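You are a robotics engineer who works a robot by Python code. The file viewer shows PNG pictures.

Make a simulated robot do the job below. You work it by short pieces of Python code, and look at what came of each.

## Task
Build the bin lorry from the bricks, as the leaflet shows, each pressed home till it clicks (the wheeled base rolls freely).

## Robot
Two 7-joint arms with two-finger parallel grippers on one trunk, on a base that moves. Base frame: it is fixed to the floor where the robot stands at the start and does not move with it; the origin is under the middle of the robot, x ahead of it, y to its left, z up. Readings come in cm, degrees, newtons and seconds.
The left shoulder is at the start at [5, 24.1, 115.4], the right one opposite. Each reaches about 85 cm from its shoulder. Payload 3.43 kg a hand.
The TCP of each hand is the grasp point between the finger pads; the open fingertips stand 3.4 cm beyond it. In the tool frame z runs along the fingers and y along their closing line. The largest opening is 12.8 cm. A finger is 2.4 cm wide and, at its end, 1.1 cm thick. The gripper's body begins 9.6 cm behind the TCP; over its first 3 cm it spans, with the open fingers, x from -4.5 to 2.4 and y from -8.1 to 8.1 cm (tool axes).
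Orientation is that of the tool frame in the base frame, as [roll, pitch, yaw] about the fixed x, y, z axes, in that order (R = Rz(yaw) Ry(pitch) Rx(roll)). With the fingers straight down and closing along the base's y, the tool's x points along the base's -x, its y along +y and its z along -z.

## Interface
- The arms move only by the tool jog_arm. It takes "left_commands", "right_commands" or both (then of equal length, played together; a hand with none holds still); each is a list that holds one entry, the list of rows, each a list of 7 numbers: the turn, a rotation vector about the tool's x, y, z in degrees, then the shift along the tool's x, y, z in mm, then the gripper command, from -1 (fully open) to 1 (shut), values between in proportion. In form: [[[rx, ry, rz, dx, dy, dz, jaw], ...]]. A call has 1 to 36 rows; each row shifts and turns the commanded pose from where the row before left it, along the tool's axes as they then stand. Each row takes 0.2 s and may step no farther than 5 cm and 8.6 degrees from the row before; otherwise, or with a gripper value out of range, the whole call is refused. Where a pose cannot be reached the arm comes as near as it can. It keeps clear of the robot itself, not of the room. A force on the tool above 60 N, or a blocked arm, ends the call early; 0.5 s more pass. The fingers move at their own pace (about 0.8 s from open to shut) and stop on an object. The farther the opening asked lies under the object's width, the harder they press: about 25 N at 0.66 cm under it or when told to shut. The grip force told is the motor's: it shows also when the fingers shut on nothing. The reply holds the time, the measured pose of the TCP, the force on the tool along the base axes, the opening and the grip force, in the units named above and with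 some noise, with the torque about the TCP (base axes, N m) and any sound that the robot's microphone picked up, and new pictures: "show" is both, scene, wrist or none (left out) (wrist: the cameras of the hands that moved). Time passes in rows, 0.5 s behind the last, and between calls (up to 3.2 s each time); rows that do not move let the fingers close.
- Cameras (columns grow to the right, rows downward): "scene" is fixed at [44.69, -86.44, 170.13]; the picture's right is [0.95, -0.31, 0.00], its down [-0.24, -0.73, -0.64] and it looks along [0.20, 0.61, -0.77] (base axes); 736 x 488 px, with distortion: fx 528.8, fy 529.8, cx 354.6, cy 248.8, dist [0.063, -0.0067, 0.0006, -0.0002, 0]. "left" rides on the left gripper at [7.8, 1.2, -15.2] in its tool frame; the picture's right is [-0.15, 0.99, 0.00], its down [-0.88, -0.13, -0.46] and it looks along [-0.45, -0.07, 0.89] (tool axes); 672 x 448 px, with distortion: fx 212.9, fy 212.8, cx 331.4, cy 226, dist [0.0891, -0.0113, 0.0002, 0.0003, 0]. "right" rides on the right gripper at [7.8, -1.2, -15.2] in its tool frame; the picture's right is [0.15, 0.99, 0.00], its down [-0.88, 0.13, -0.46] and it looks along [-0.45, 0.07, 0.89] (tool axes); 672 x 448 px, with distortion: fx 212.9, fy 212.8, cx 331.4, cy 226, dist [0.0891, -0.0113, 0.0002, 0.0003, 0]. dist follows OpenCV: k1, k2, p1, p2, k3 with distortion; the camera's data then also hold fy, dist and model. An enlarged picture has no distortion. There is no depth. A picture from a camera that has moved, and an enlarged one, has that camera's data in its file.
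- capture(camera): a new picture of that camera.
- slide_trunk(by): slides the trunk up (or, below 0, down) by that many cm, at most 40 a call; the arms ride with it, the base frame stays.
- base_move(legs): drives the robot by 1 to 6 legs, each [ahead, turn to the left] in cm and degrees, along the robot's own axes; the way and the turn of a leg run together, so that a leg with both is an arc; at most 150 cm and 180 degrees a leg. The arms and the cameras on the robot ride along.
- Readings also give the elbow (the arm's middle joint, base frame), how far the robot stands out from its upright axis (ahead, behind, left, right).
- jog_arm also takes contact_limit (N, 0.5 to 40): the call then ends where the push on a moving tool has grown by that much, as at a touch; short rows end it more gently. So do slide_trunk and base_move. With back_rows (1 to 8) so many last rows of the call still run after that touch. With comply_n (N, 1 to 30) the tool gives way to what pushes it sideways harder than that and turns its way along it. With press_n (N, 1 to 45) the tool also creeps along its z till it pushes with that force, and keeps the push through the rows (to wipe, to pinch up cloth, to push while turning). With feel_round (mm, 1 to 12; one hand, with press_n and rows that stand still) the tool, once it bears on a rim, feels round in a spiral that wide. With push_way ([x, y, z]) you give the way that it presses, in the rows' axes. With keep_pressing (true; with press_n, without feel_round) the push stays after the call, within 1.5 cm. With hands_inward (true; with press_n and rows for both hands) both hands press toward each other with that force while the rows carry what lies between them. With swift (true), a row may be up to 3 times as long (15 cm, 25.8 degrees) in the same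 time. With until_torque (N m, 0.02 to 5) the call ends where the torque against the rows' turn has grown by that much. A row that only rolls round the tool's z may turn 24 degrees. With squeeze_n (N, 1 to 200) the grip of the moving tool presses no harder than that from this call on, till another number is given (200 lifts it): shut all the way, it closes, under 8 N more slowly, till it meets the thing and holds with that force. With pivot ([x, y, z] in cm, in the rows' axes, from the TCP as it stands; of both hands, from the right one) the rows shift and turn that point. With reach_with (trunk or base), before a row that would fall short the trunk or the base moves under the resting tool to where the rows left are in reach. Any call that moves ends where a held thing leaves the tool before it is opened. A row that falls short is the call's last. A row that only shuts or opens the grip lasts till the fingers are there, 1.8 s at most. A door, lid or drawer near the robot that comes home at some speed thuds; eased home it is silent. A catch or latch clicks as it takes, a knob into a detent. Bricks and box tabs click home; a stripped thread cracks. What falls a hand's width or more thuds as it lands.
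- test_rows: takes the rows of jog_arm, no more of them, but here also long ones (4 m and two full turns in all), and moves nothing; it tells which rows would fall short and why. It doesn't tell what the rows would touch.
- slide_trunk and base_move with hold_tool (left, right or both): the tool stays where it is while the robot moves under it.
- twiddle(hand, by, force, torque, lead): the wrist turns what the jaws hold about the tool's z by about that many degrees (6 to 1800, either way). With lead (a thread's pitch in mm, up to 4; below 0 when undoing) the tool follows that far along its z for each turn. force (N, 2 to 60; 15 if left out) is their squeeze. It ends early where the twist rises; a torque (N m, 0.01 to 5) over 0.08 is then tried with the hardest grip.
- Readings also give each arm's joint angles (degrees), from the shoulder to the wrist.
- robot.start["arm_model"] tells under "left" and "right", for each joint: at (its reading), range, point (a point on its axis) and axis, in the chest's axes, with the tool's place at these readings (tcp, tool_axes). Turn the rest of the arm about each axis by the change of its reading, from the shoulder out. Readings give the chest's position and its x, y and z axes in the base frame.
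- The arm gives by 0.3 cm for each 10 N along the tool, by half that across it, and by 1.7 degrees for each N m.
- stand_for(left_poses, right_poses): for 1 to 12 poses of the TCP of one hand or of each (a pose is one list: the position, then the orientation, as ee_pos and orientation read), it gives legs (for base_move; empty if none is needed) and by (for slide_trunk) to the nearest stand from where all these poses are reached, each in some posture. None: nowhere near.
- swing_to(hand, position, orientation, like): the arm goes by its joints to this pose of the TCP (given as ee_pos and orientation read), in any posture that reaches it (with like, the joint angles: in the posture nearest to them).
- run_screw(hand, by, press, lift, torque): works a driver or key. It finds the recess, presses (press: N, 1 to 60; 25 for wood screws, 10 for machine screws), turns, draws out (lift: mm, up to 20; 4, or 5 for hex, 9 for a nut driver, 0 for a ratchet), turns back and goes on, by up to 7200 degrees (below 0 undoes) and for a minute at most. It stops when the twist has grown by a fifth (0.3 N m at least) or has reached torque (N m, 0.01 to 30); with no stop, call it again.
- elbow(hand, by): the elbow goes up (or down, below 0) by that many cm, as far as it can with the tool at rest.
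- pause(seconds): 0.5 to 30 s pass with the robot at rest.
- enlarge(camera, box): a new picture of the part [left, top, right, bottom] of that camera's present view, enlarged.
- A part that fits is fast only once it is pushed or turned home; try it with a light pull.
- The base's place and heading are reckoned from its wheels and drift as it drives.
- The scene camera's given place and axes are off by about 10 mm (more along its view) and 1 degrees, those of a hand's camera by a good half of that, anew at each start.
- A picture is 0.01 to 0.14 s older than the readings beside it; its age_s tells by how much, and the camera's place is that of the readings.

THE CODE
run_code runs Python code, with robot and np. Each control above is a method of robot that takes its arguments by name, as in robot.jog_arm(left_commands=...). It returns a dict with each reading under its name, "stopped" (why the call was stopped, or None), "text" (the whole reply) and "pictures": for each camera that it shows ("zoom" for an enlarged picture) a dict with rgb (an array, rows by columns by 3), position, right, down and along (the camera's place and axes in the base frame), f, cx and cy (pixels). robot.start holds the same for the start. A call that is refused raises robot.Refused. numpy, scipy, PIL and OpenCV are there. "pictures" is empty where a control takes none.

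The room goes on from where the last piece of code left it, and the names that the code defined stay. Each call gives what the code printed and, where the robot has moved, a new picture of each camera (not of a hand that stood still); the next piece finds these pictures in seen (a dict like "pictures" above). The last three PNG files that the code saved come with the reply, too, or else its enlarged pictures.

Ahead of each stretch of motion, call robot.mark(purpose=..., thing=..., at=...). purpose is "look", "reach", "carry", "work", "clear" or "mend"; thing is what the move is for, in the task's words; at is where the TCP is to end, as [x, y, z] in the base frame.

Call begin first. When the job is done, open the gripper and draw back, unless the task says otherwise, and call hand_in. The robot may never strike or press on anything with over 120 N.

Request:
begin()

```text
The code runs in /workdir/runs/start0.
clock: 0.0
left_ee_pos: [43.58, 6.75, 110.71]
left_orientation: [-180.0, 0.1, -179.9]
left_force: [0.5, -0.5, -0.7]
left_wrist_torque: [-0.01, 0.02, 0.02]
left_gripper_width: 12.8
left_grasp_force: 0.0
left_joint angles: [113.2, 21.5, -86.0, 89.0, -68.3, 102.4, -109.3]
left_elbow: [32.14, 33.51, 127.13]
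right_ee_pos: [30.09, -21.82, 114.75]
right_orientation: [-180.0, 0.0, 179.9]
right_force: [0.1, 0.2, 0.3]
right_wrist_torque: [0.0, -0.01, -0.02]
right_gripper_width: 12.79
right_grasp_force: 0.0
right_joint angles: [-8.7, 137.2, 42.5, 119.6, -36.7, 86.5, -129.8]
right_elbow: [9.94, -44.39, 138.74]
trunk travel left (down, up): [-32.5, 7.6]
robot x, y, heading: [-0.33, -0.19, 0.0]
stands out: [48.1, 28.0, 39.7, 51.3]
chest position: [-0.01, -0.07, 115.36]
chest axes: [[1.0, 0.0, 0.0], [0.0, 1.0, 0.0], [0.0, 0.0, 1.0]]
at 0 s; pictures: scene, right, left
```

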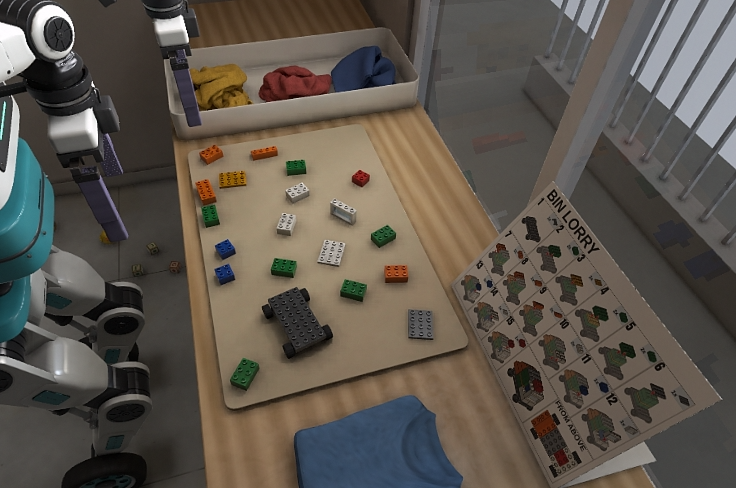

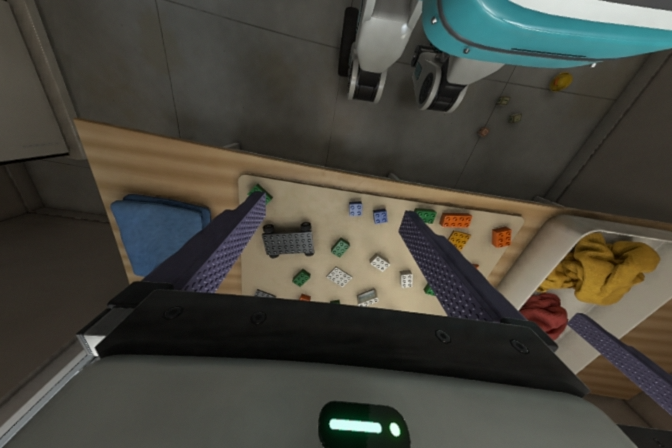

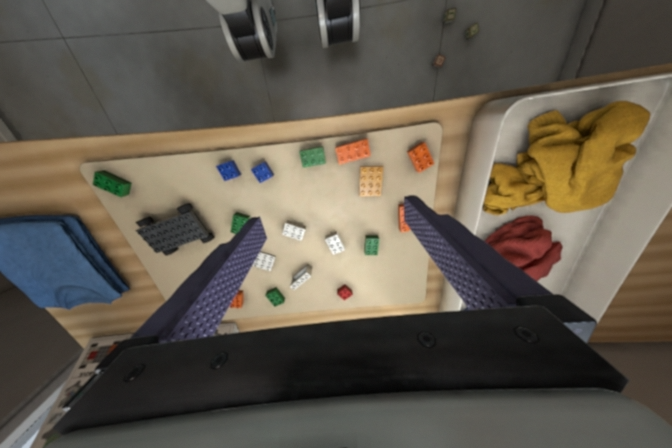

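```python
from PIL import Image
import cv2
print(robot.start.keys())
print(robot.start['pictures']['scene'].keys())
r=robot.enlarge(camera='scene', box=[440,170,736,488])
z=r['pictures']['zoom']
print({k:(v if k!='rgb' else v.shape) for k,v in z.items()})
print(r['text'])
Image.fromarray(z['rgb']).save('leaf.png')
```

```text
dict_keys(['stopped', 'text', 'clock', 'left_ee_pos', 'left_orientation', 'left_force', 'left_wrist_torque', 'left_gripper_width', 'left_grasp_force', 'left_joint angles', 'left_elbow', 'right_ee_pos', 'right_orientation', 'right_force', 'right_wrist_torque', 'right_gripper_width', 'right_grasp_force', 'right_joint angles', 'right_elbow', 'trunk travel left (down, up)', 'robot x, y, heading', 'stands out', 'chest position', 'chest axes', 'pictures', 'arm_model'])
dict_keys(['position', 'right', 'down', 'along', 'f', 'cx', 'cy', 'fy', 'dist', 'model', 'age_s', 'rgb'])
{'position': array([ 44.69, -86.44, 170.13]), 'right': array([ 0.9517, -0.3071,  0.    ]), 'down': array([-0.2352, -0.7287, -0.6432]), 'along': array([ 0.1975,  0.6121, -0.7657]), 'f': 819.9, 'cx': 158.8, 'cy': 121.5, 'age_s': 0.068, 'rgb': (486, 736, 3)}
1.55 times; it has an f, cx and cy of its own
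at 0 s; pictures: leaf.png
```

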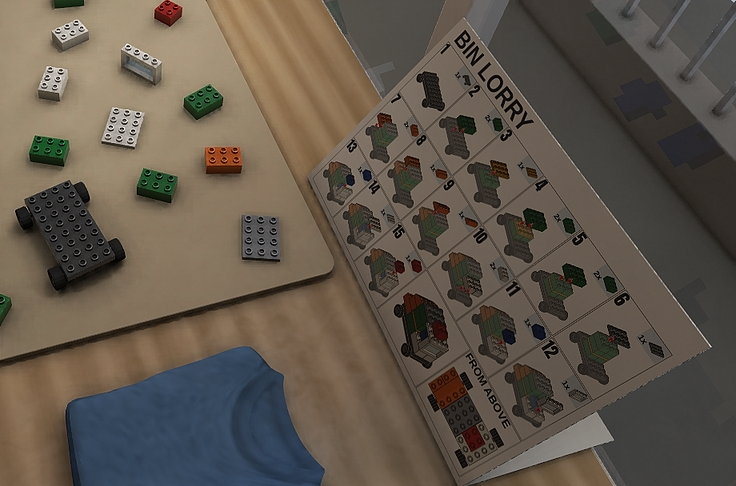

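```python
def zoom(cam,box):
    return robot.enlarge(camera=cam, box=[int(b) for b in box])['pictures']['zoom']
tiles=[]
for y in range(170,488,66):
    for x in range(440,736,100):
        x0=min(x,736-122); y0=min(y,488-81)
        tiles.append(zoom('scene',[x0,y0,x0+122,y0+81]))
print(len(tiles),[ (t['f'],t['cx'],t['cy']) for t in tiles[:3]], tiles[0]['rgb'].shape)
# normalized coords of corners from z
def nrm(z,u,v): return np.array([(u-z['cx'])/z['f'],(v-z['cy'])/z['f']])
src=np.array([nrm(z,466,17),nrm(z,711,347),nrm(z,462,487),nrm(z,309,178)],np.float32)
W,H=2100,1500
dst=np.array([[0,0],[W,0],[W,H],[0,H]],np.float32)
Hn=cv2.getPerspectiveTransform(dst,src)
def mosaic(tiles,Hn,W,H):
    acc=np.zeros((H,W,3));ws=np.zeros((H,W))
    for t in tiles:
        K=np.array([[t['f'],0,t['cx']],[0,t['f'],t['cy']],[0,0,1]])
        M=K@Hn
        h,w=t['rgb'].shape[:2]
        wy=np.minimum(np.arange(h),np.arange(h)[::-1]);wx=np.minimum(np.arange(w),np.arange(w)[::-1])
        wt=np.minimum(np.minimum.outer(wy,wx),40).astype(np.float32)
        a=cv2.warpPerspective(t['rgb'].astype(np.float32),M,(W,H),flags=cv2.WARP_INVERSE_MAP|cv2.INTER_CUBIC)
        b=cv2.warpPerspective(wt,M,(W,H),flags=cv2.WARP_INVERSE_MAP)
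        acc+=a*b[...,None];ws+=b
    return acc/np.maximum(ws,1e-6)[...,None]
m=mosaic(tiles,Hn,W,H)
L=np.clip(m*1.7,0,255).astype(np.uint8)
Image.fromarray(L).save('leaf.png')
```

```text
15 [(3191.6, -509.5, 473.1), (3211.0, -1105.5, 473.5), (3230.6, -1537.9, 473.4)] (486, 736, 3)
at 0 s; pictures: none, as the robot has not moved
```

View /workdir/runs/start0/leaf.png

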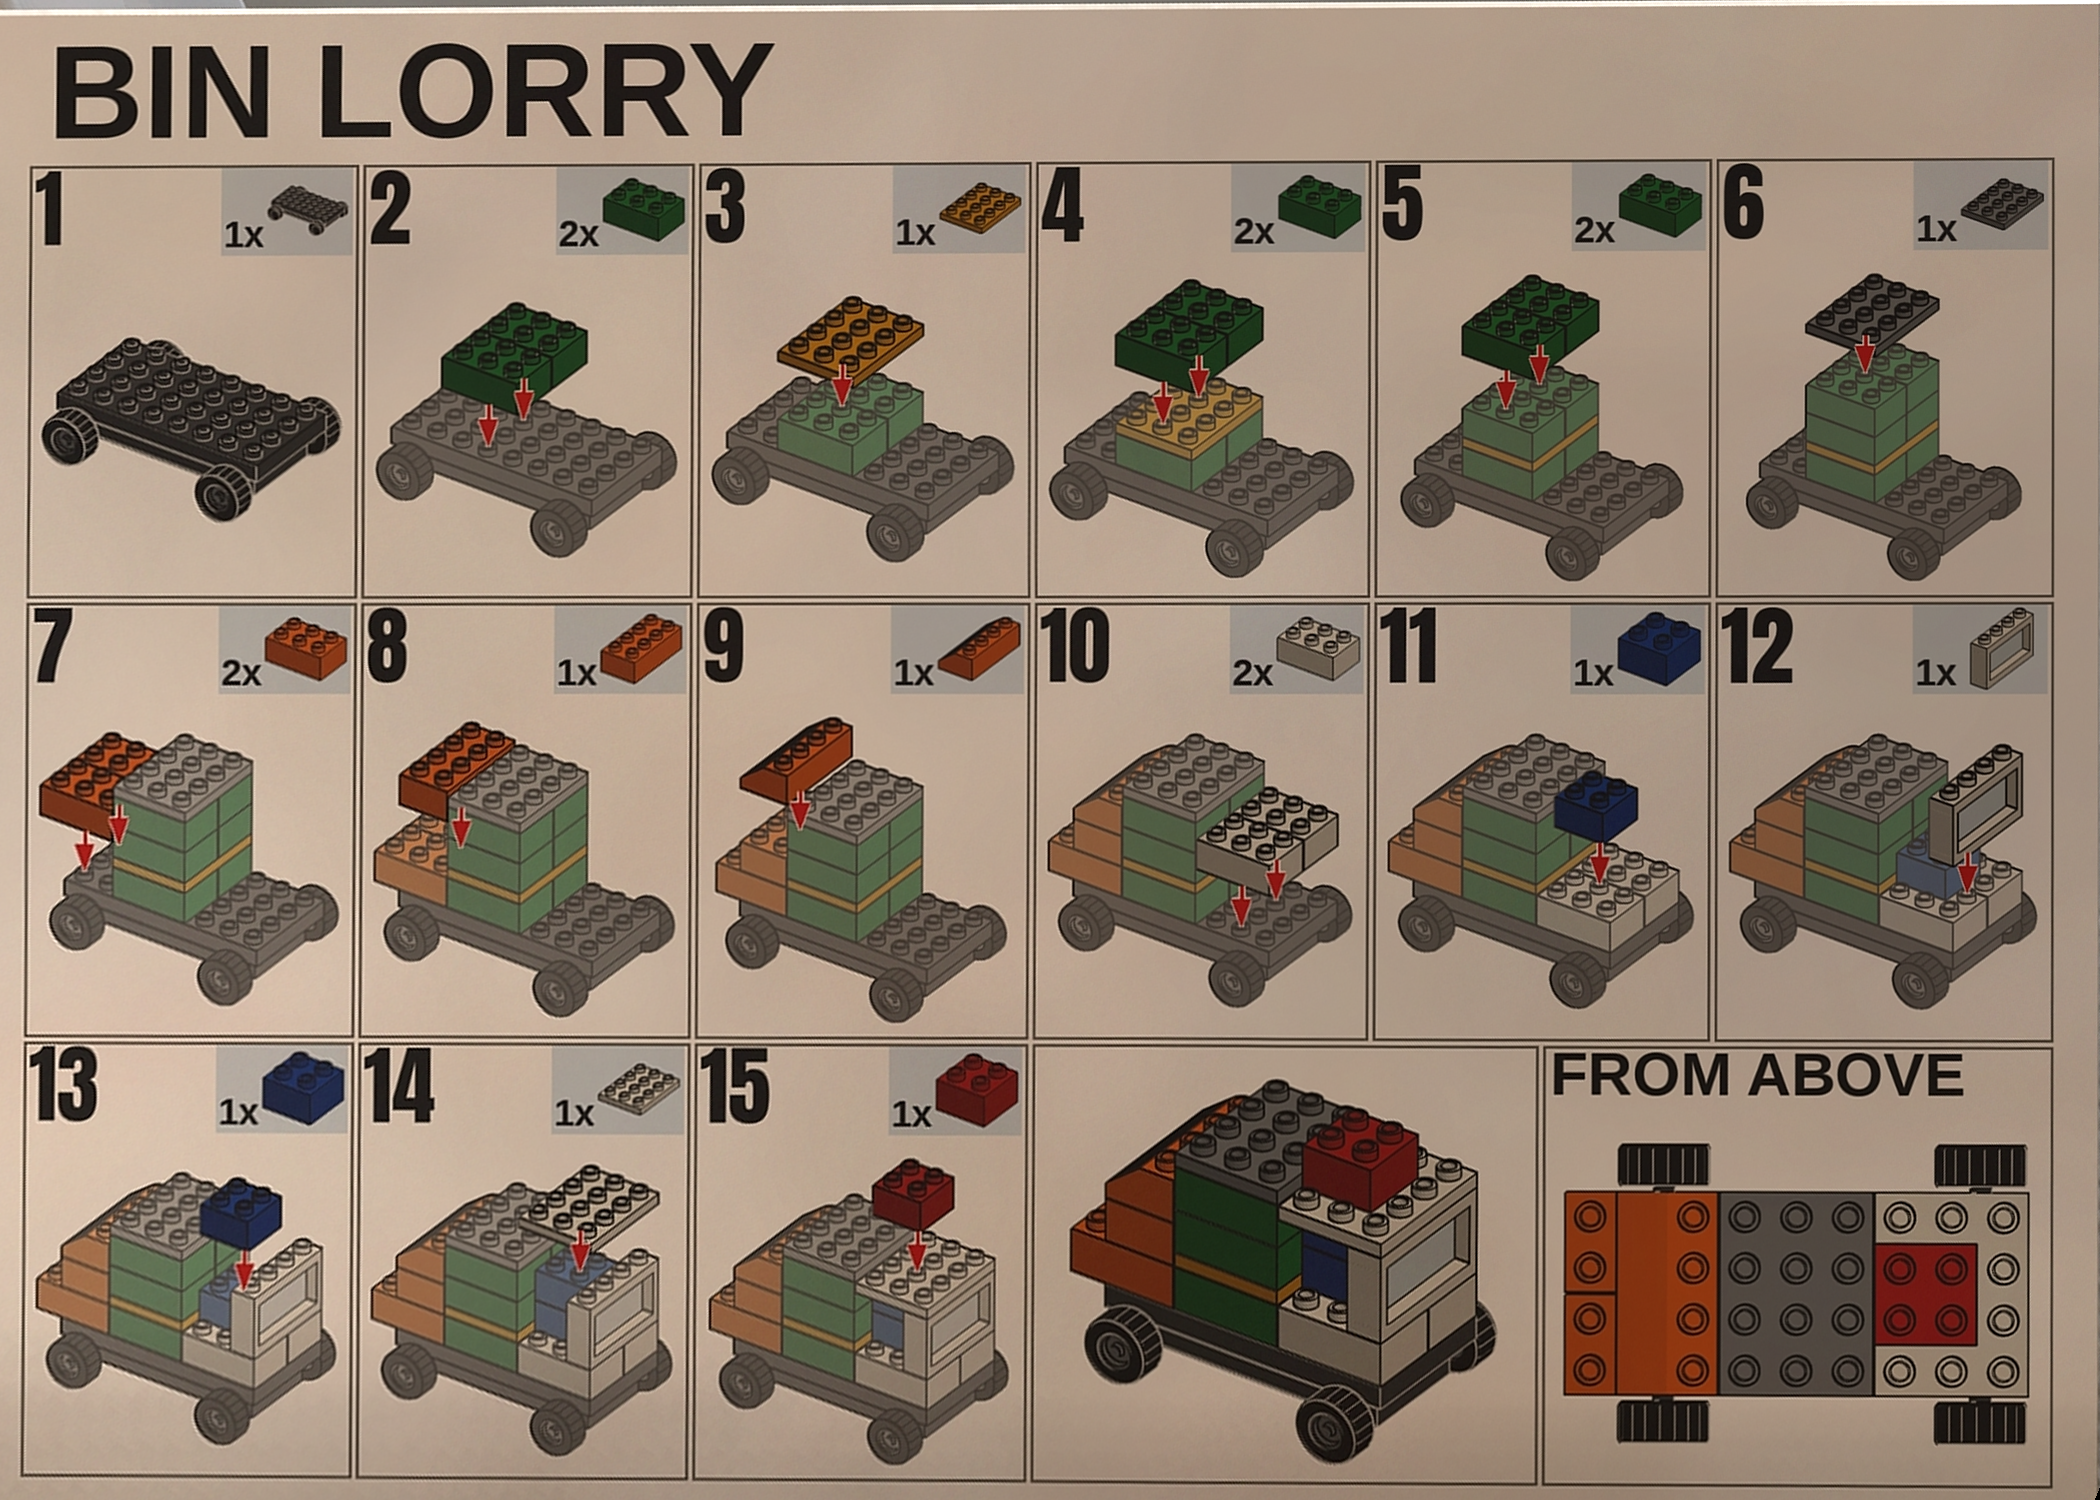

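```python
def crop(a,box,s,name):
    im=Image.fromarray(a).crop(box); im=im.resize((int(im.width*s),int(im.height*s)),Image.LANCZOS); im.save(name)
crop(L,(20,150,1040,610),2,'a.png')
crop(L,(20,600,1040,1050),2,'b.png')
crop(L,(1030,600,2070,1050),2,'c.png')
```

```text
at 0 s; pictures: none, as the robot has not moved
```

View /workdir/runs/start0/a.png

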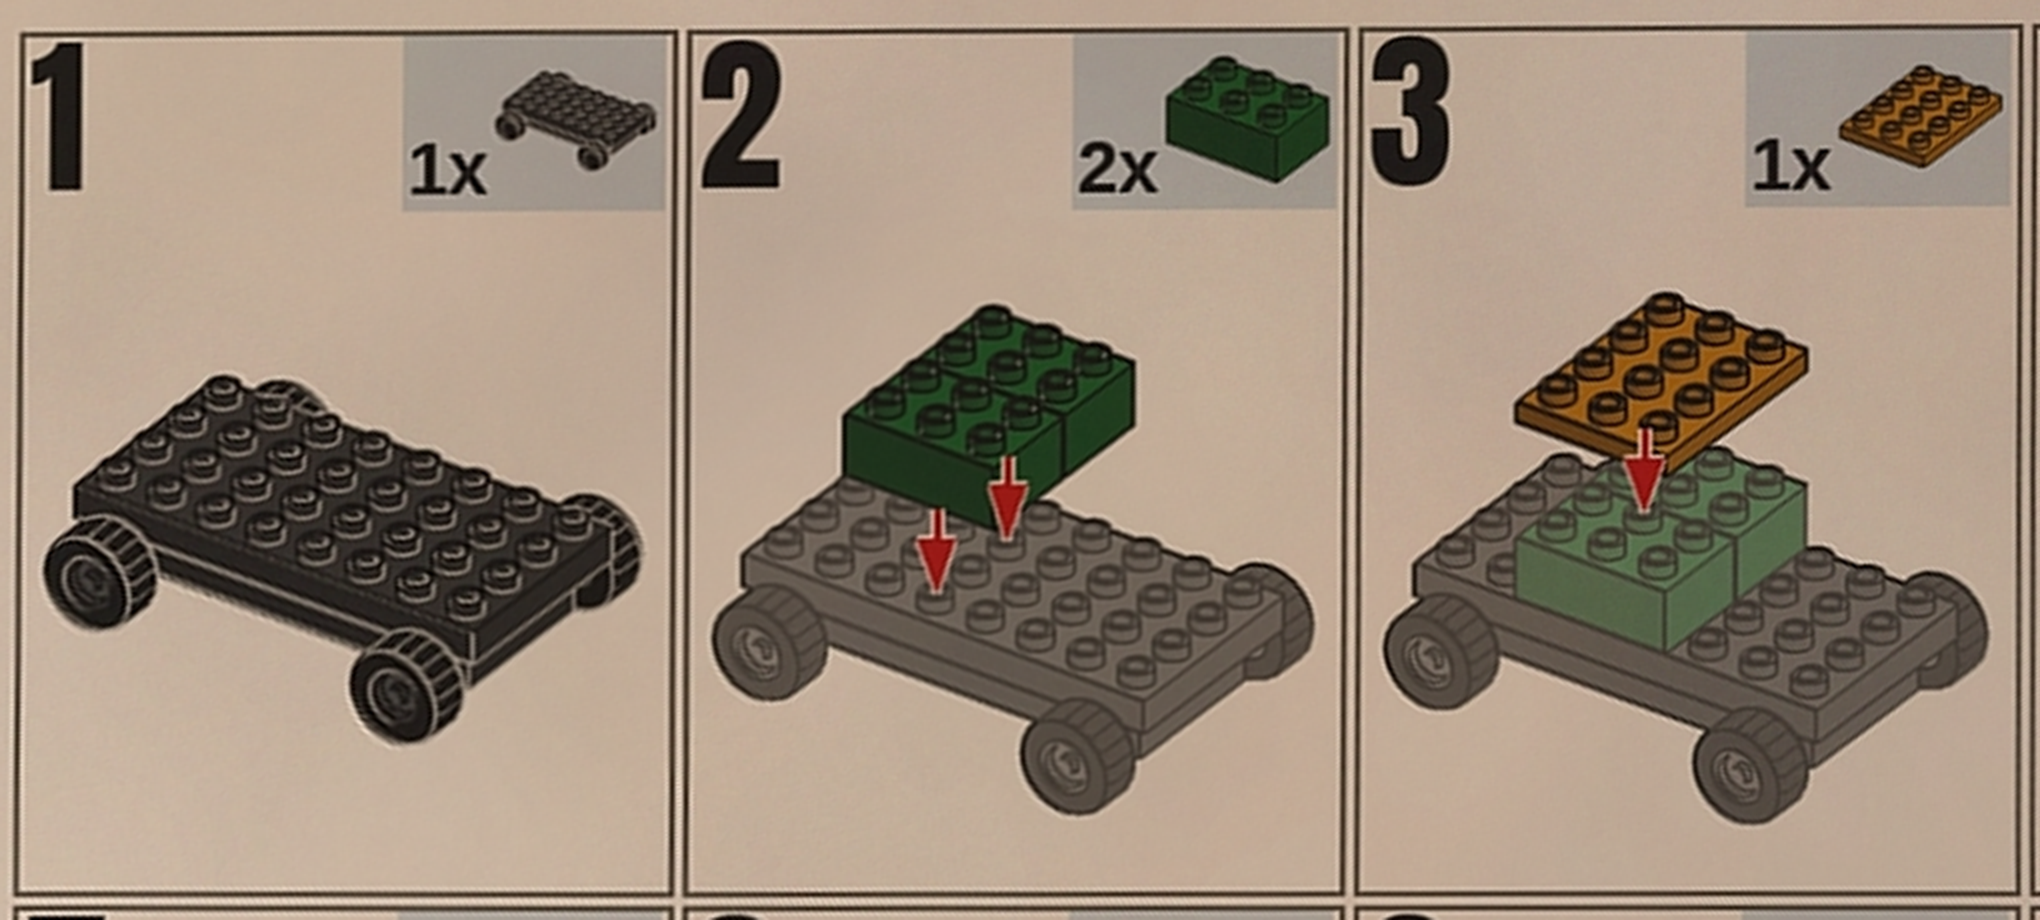

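View /workdir/runs/start0/b.png

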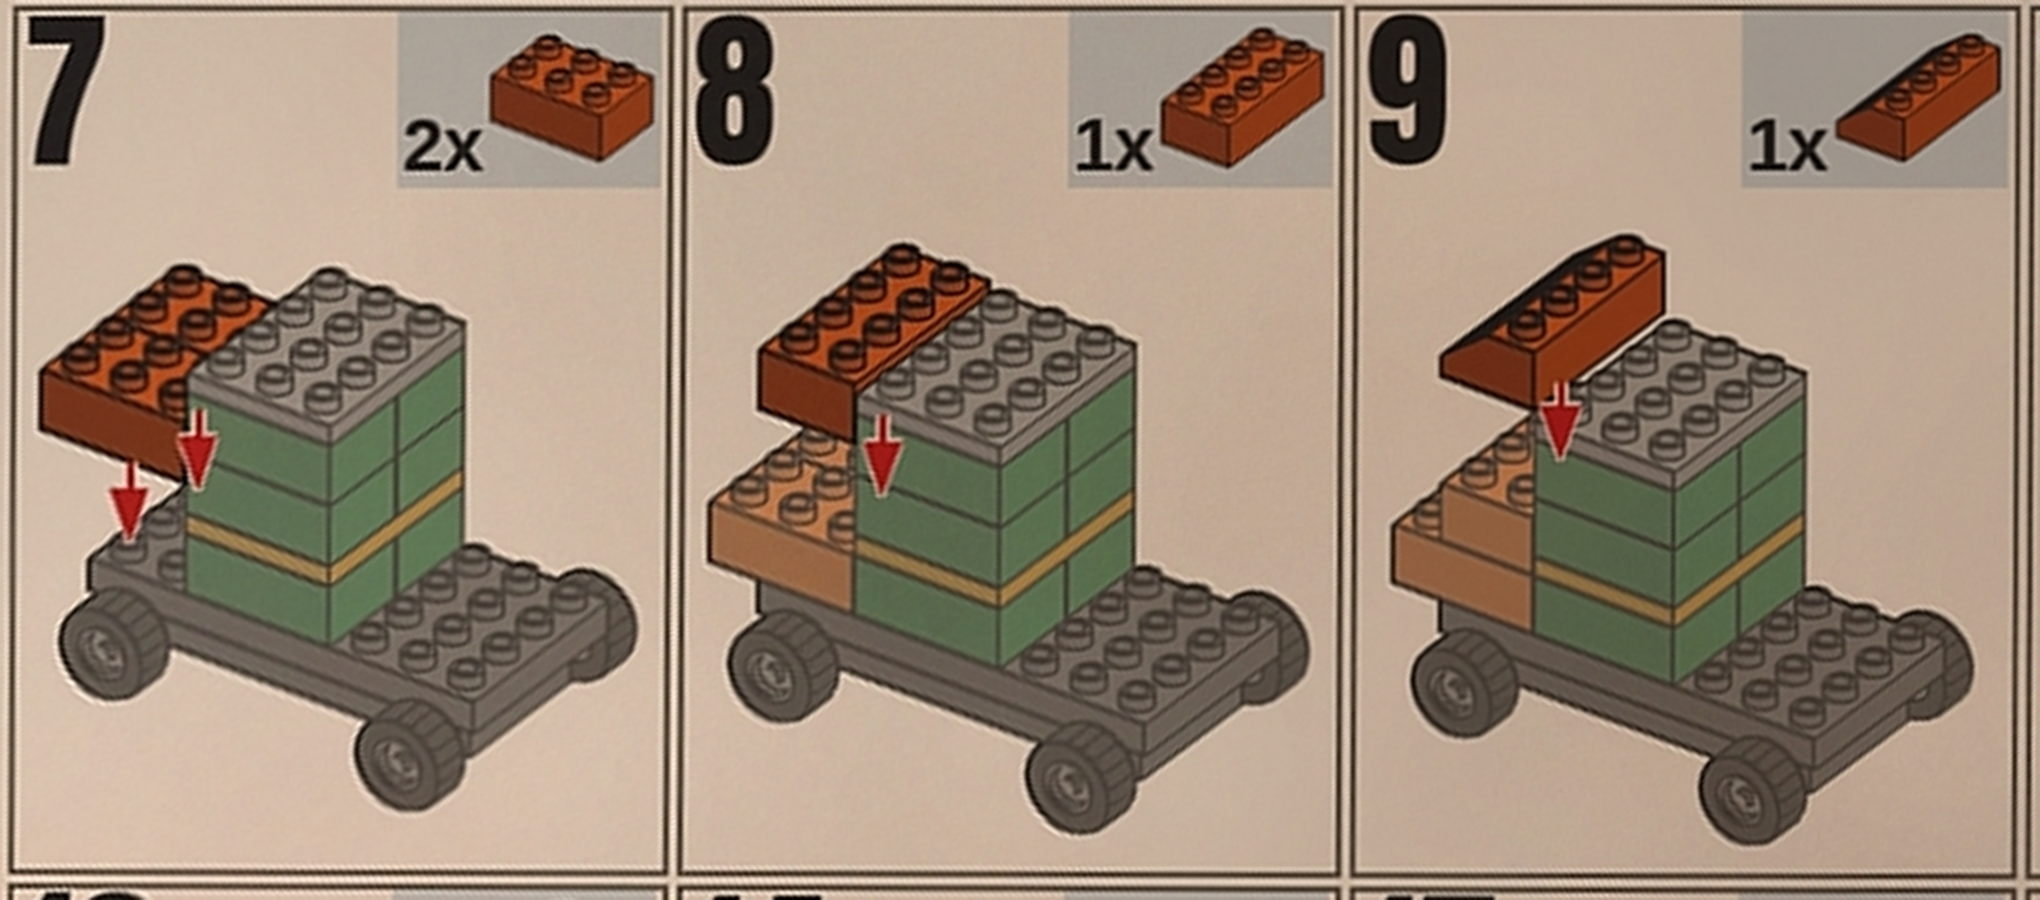

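View /workdir/runs/start0/c.png

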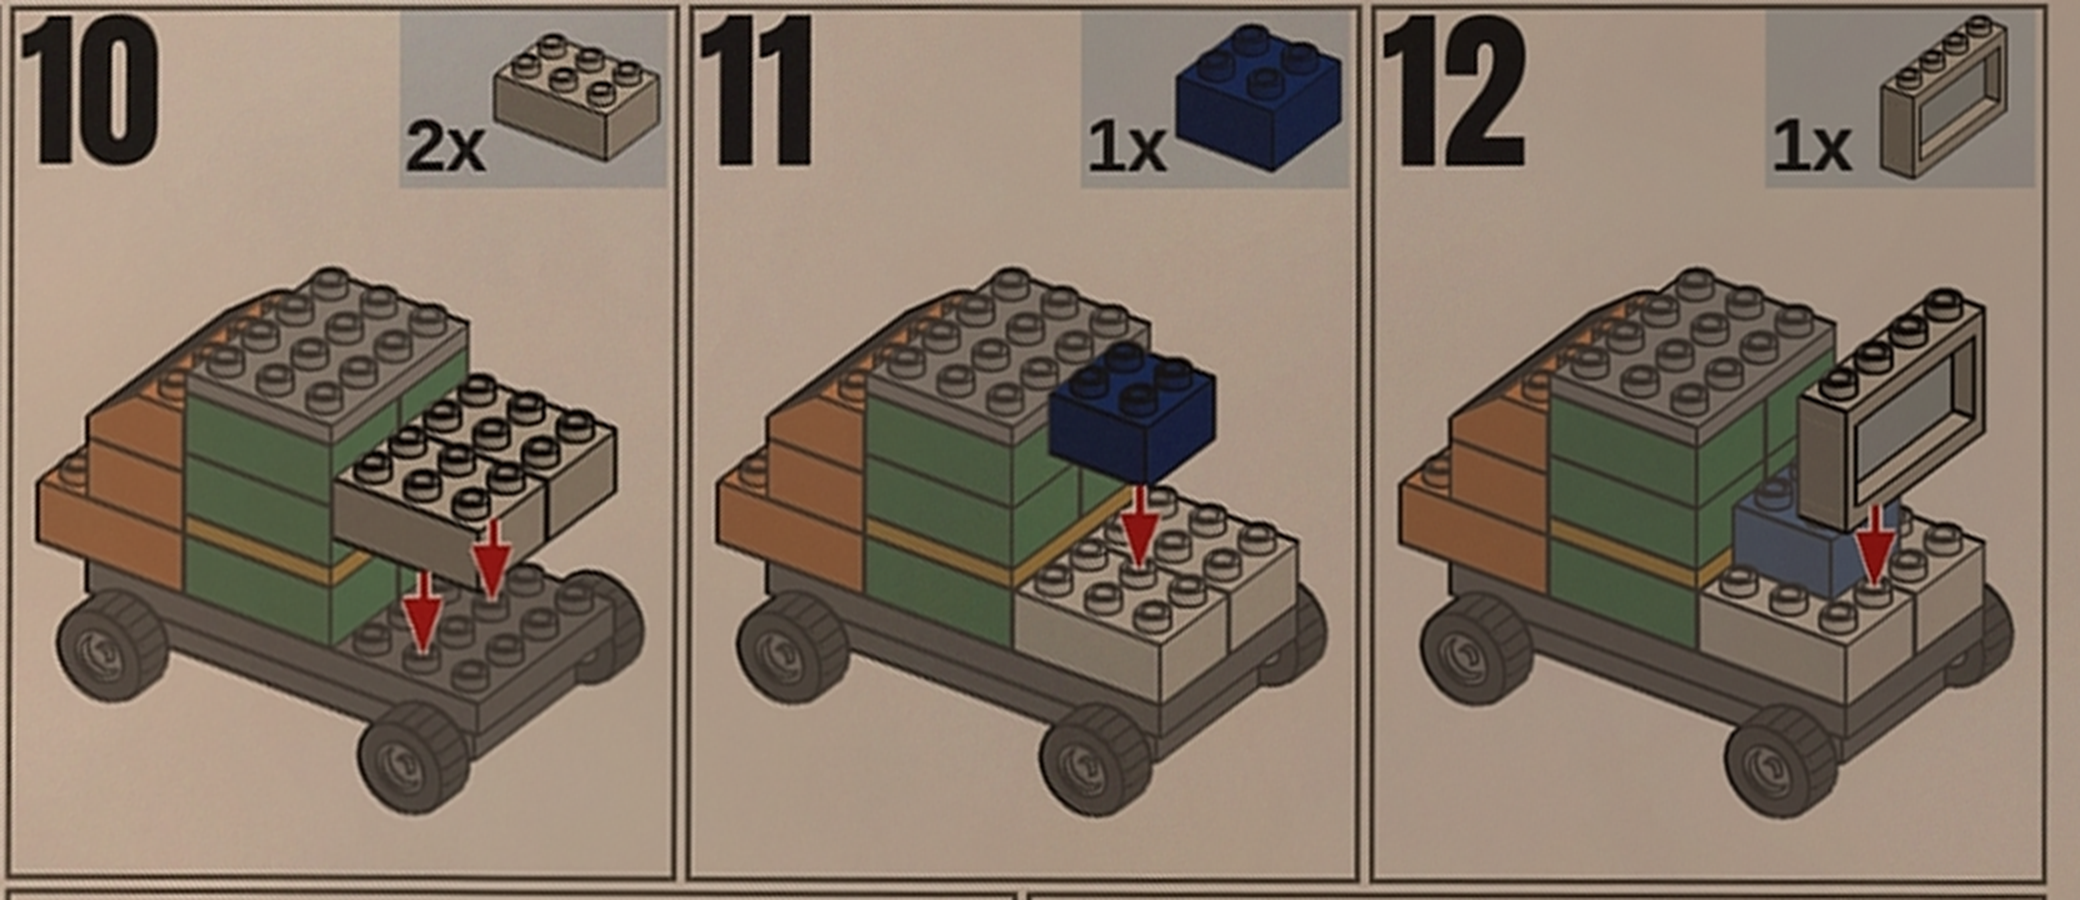

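```python
def tile(cam,box,w=None,h=None,ov=0.15):
    Wd,Hd=(736,488) if cam=='scene' else (672,448)
    w=w or Wd//6; h=h or Hd//6
    x0,y0,x1,y1=box
    nx=max(1,int(np.ceil((x1-x0-w)/(w*(1-ov))))+1); ny=max(1,int(np.ceil((y1-y0-h)/(h*(1-ov))))+1)
    out=[]
    for y in np.linspace(y0,max(y0,y1-h),ny):
        for x in np.linspace(x0,max(x0,x1-w),nx):
            xx=int(np.clip(x,0,Wd-w)); yy=int(np.clip(y,0,Hd-h))
            out.append(zoom(cam,[xx,yy,xx+w,yy+h]))
    return out
def camR(t): return np.array([t['right'],t['down'],t['along']],float)
def ortho(tiles,zp,x0,x1,y0,y1,s,R=None,p=None):
    # image: up=+x, right=-y ; s px per cm
    W=int((y1-y0)*s);H=int((x1-x0)*s)
    R=camR(tiles[0]) if R is None else R; p=np.array(tiles[0]['position']) if p is None else p
    A=np.array([[0,-1/s,x1-p[0]],[-1/s,0,y1-p[1]],[0,0,zp-p[2]]])
    return np.clip(mosaic(tiles,R@A,W,H),0,255).astype(np.uint8)
TS0=tile('scene',[170,115,480,420])
TL0=tile('left',[75,115,450,345])
TR0=tile('right',[230,165,530,315])
print(len(TS0),len(TL0),len(TR0))
def flat(tiles,s=None):
    # stitch to one pinhole image
    f=np.median([t['f'] for t in tiles]) if s is None else s
    xs=[];ys=[]
    for t in tiles:
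        h,w=t['rgb'].shape[:2]
        xs+=[-t['cx']/t['f'],(w-t['cx'])/t['f']];ys+=[-t['cy']/t['f'],(h-t['cy'])/t['f']]
    x0,y0=min(xs),min(ys);W=int((max(xs)-x0)*f);H=int((max(ys)-y0)*f)
    Hn=np.array([[1/f,0,x0],[0,1/f,y0],[0,0,1]])
    o=dict(tiles[0]);o['rgb']=np.clip(mosaic(tiles,Hn,W,H),0,255).astype(np.uint8);o['f']=f;o['cx']=-x0*f;o['cy']=-y0*f
    return o
S0=flat(TS0);L0=flat(TL0);R0=flat(TR0)
for n,o in (('s0',S0),('l0',L0),('r0',R0)):
    Image.fromarray(o['rgb']).save(n+'.png');print(n,o['rgb'].shape,o['f'],o['cx'],o['cy'],o['position'],o['right'],o['down'],o['along'])
```

```text
15 16 9
s0 (1828, 1866, 3) 3191.6 1109.9256938339822 803.3 [ 44.69 -86.44 170.13] [ 0.9517 -0.3071  0.    ] [-0.2352 -0.7287 -0.6432] [ 0.1975  0.6121 -0.7657]
l0 (1391, 2192, 3) 1309.15 1477.5111874533236 672.6549439071567 [ 35.96   7.92 126.01] [ 1.431e-01  9.897e-01 -1.000e-04] [ 0.8815 -0.1274  0.4547] [ 0.45   -0.0651 -0.8906]
r0 (906, 1771, 3) 1299.5 608.870690987788 369.7821274298056 [ 22.5  -22.98 129.91] [-1.452e-01  9.894e-01  5.000e-04] [0.8801 0.129  0.4569] [ 0.4521  0.0669 -0.8895]
at 0 s; pictures: s0.png, r0.png
```

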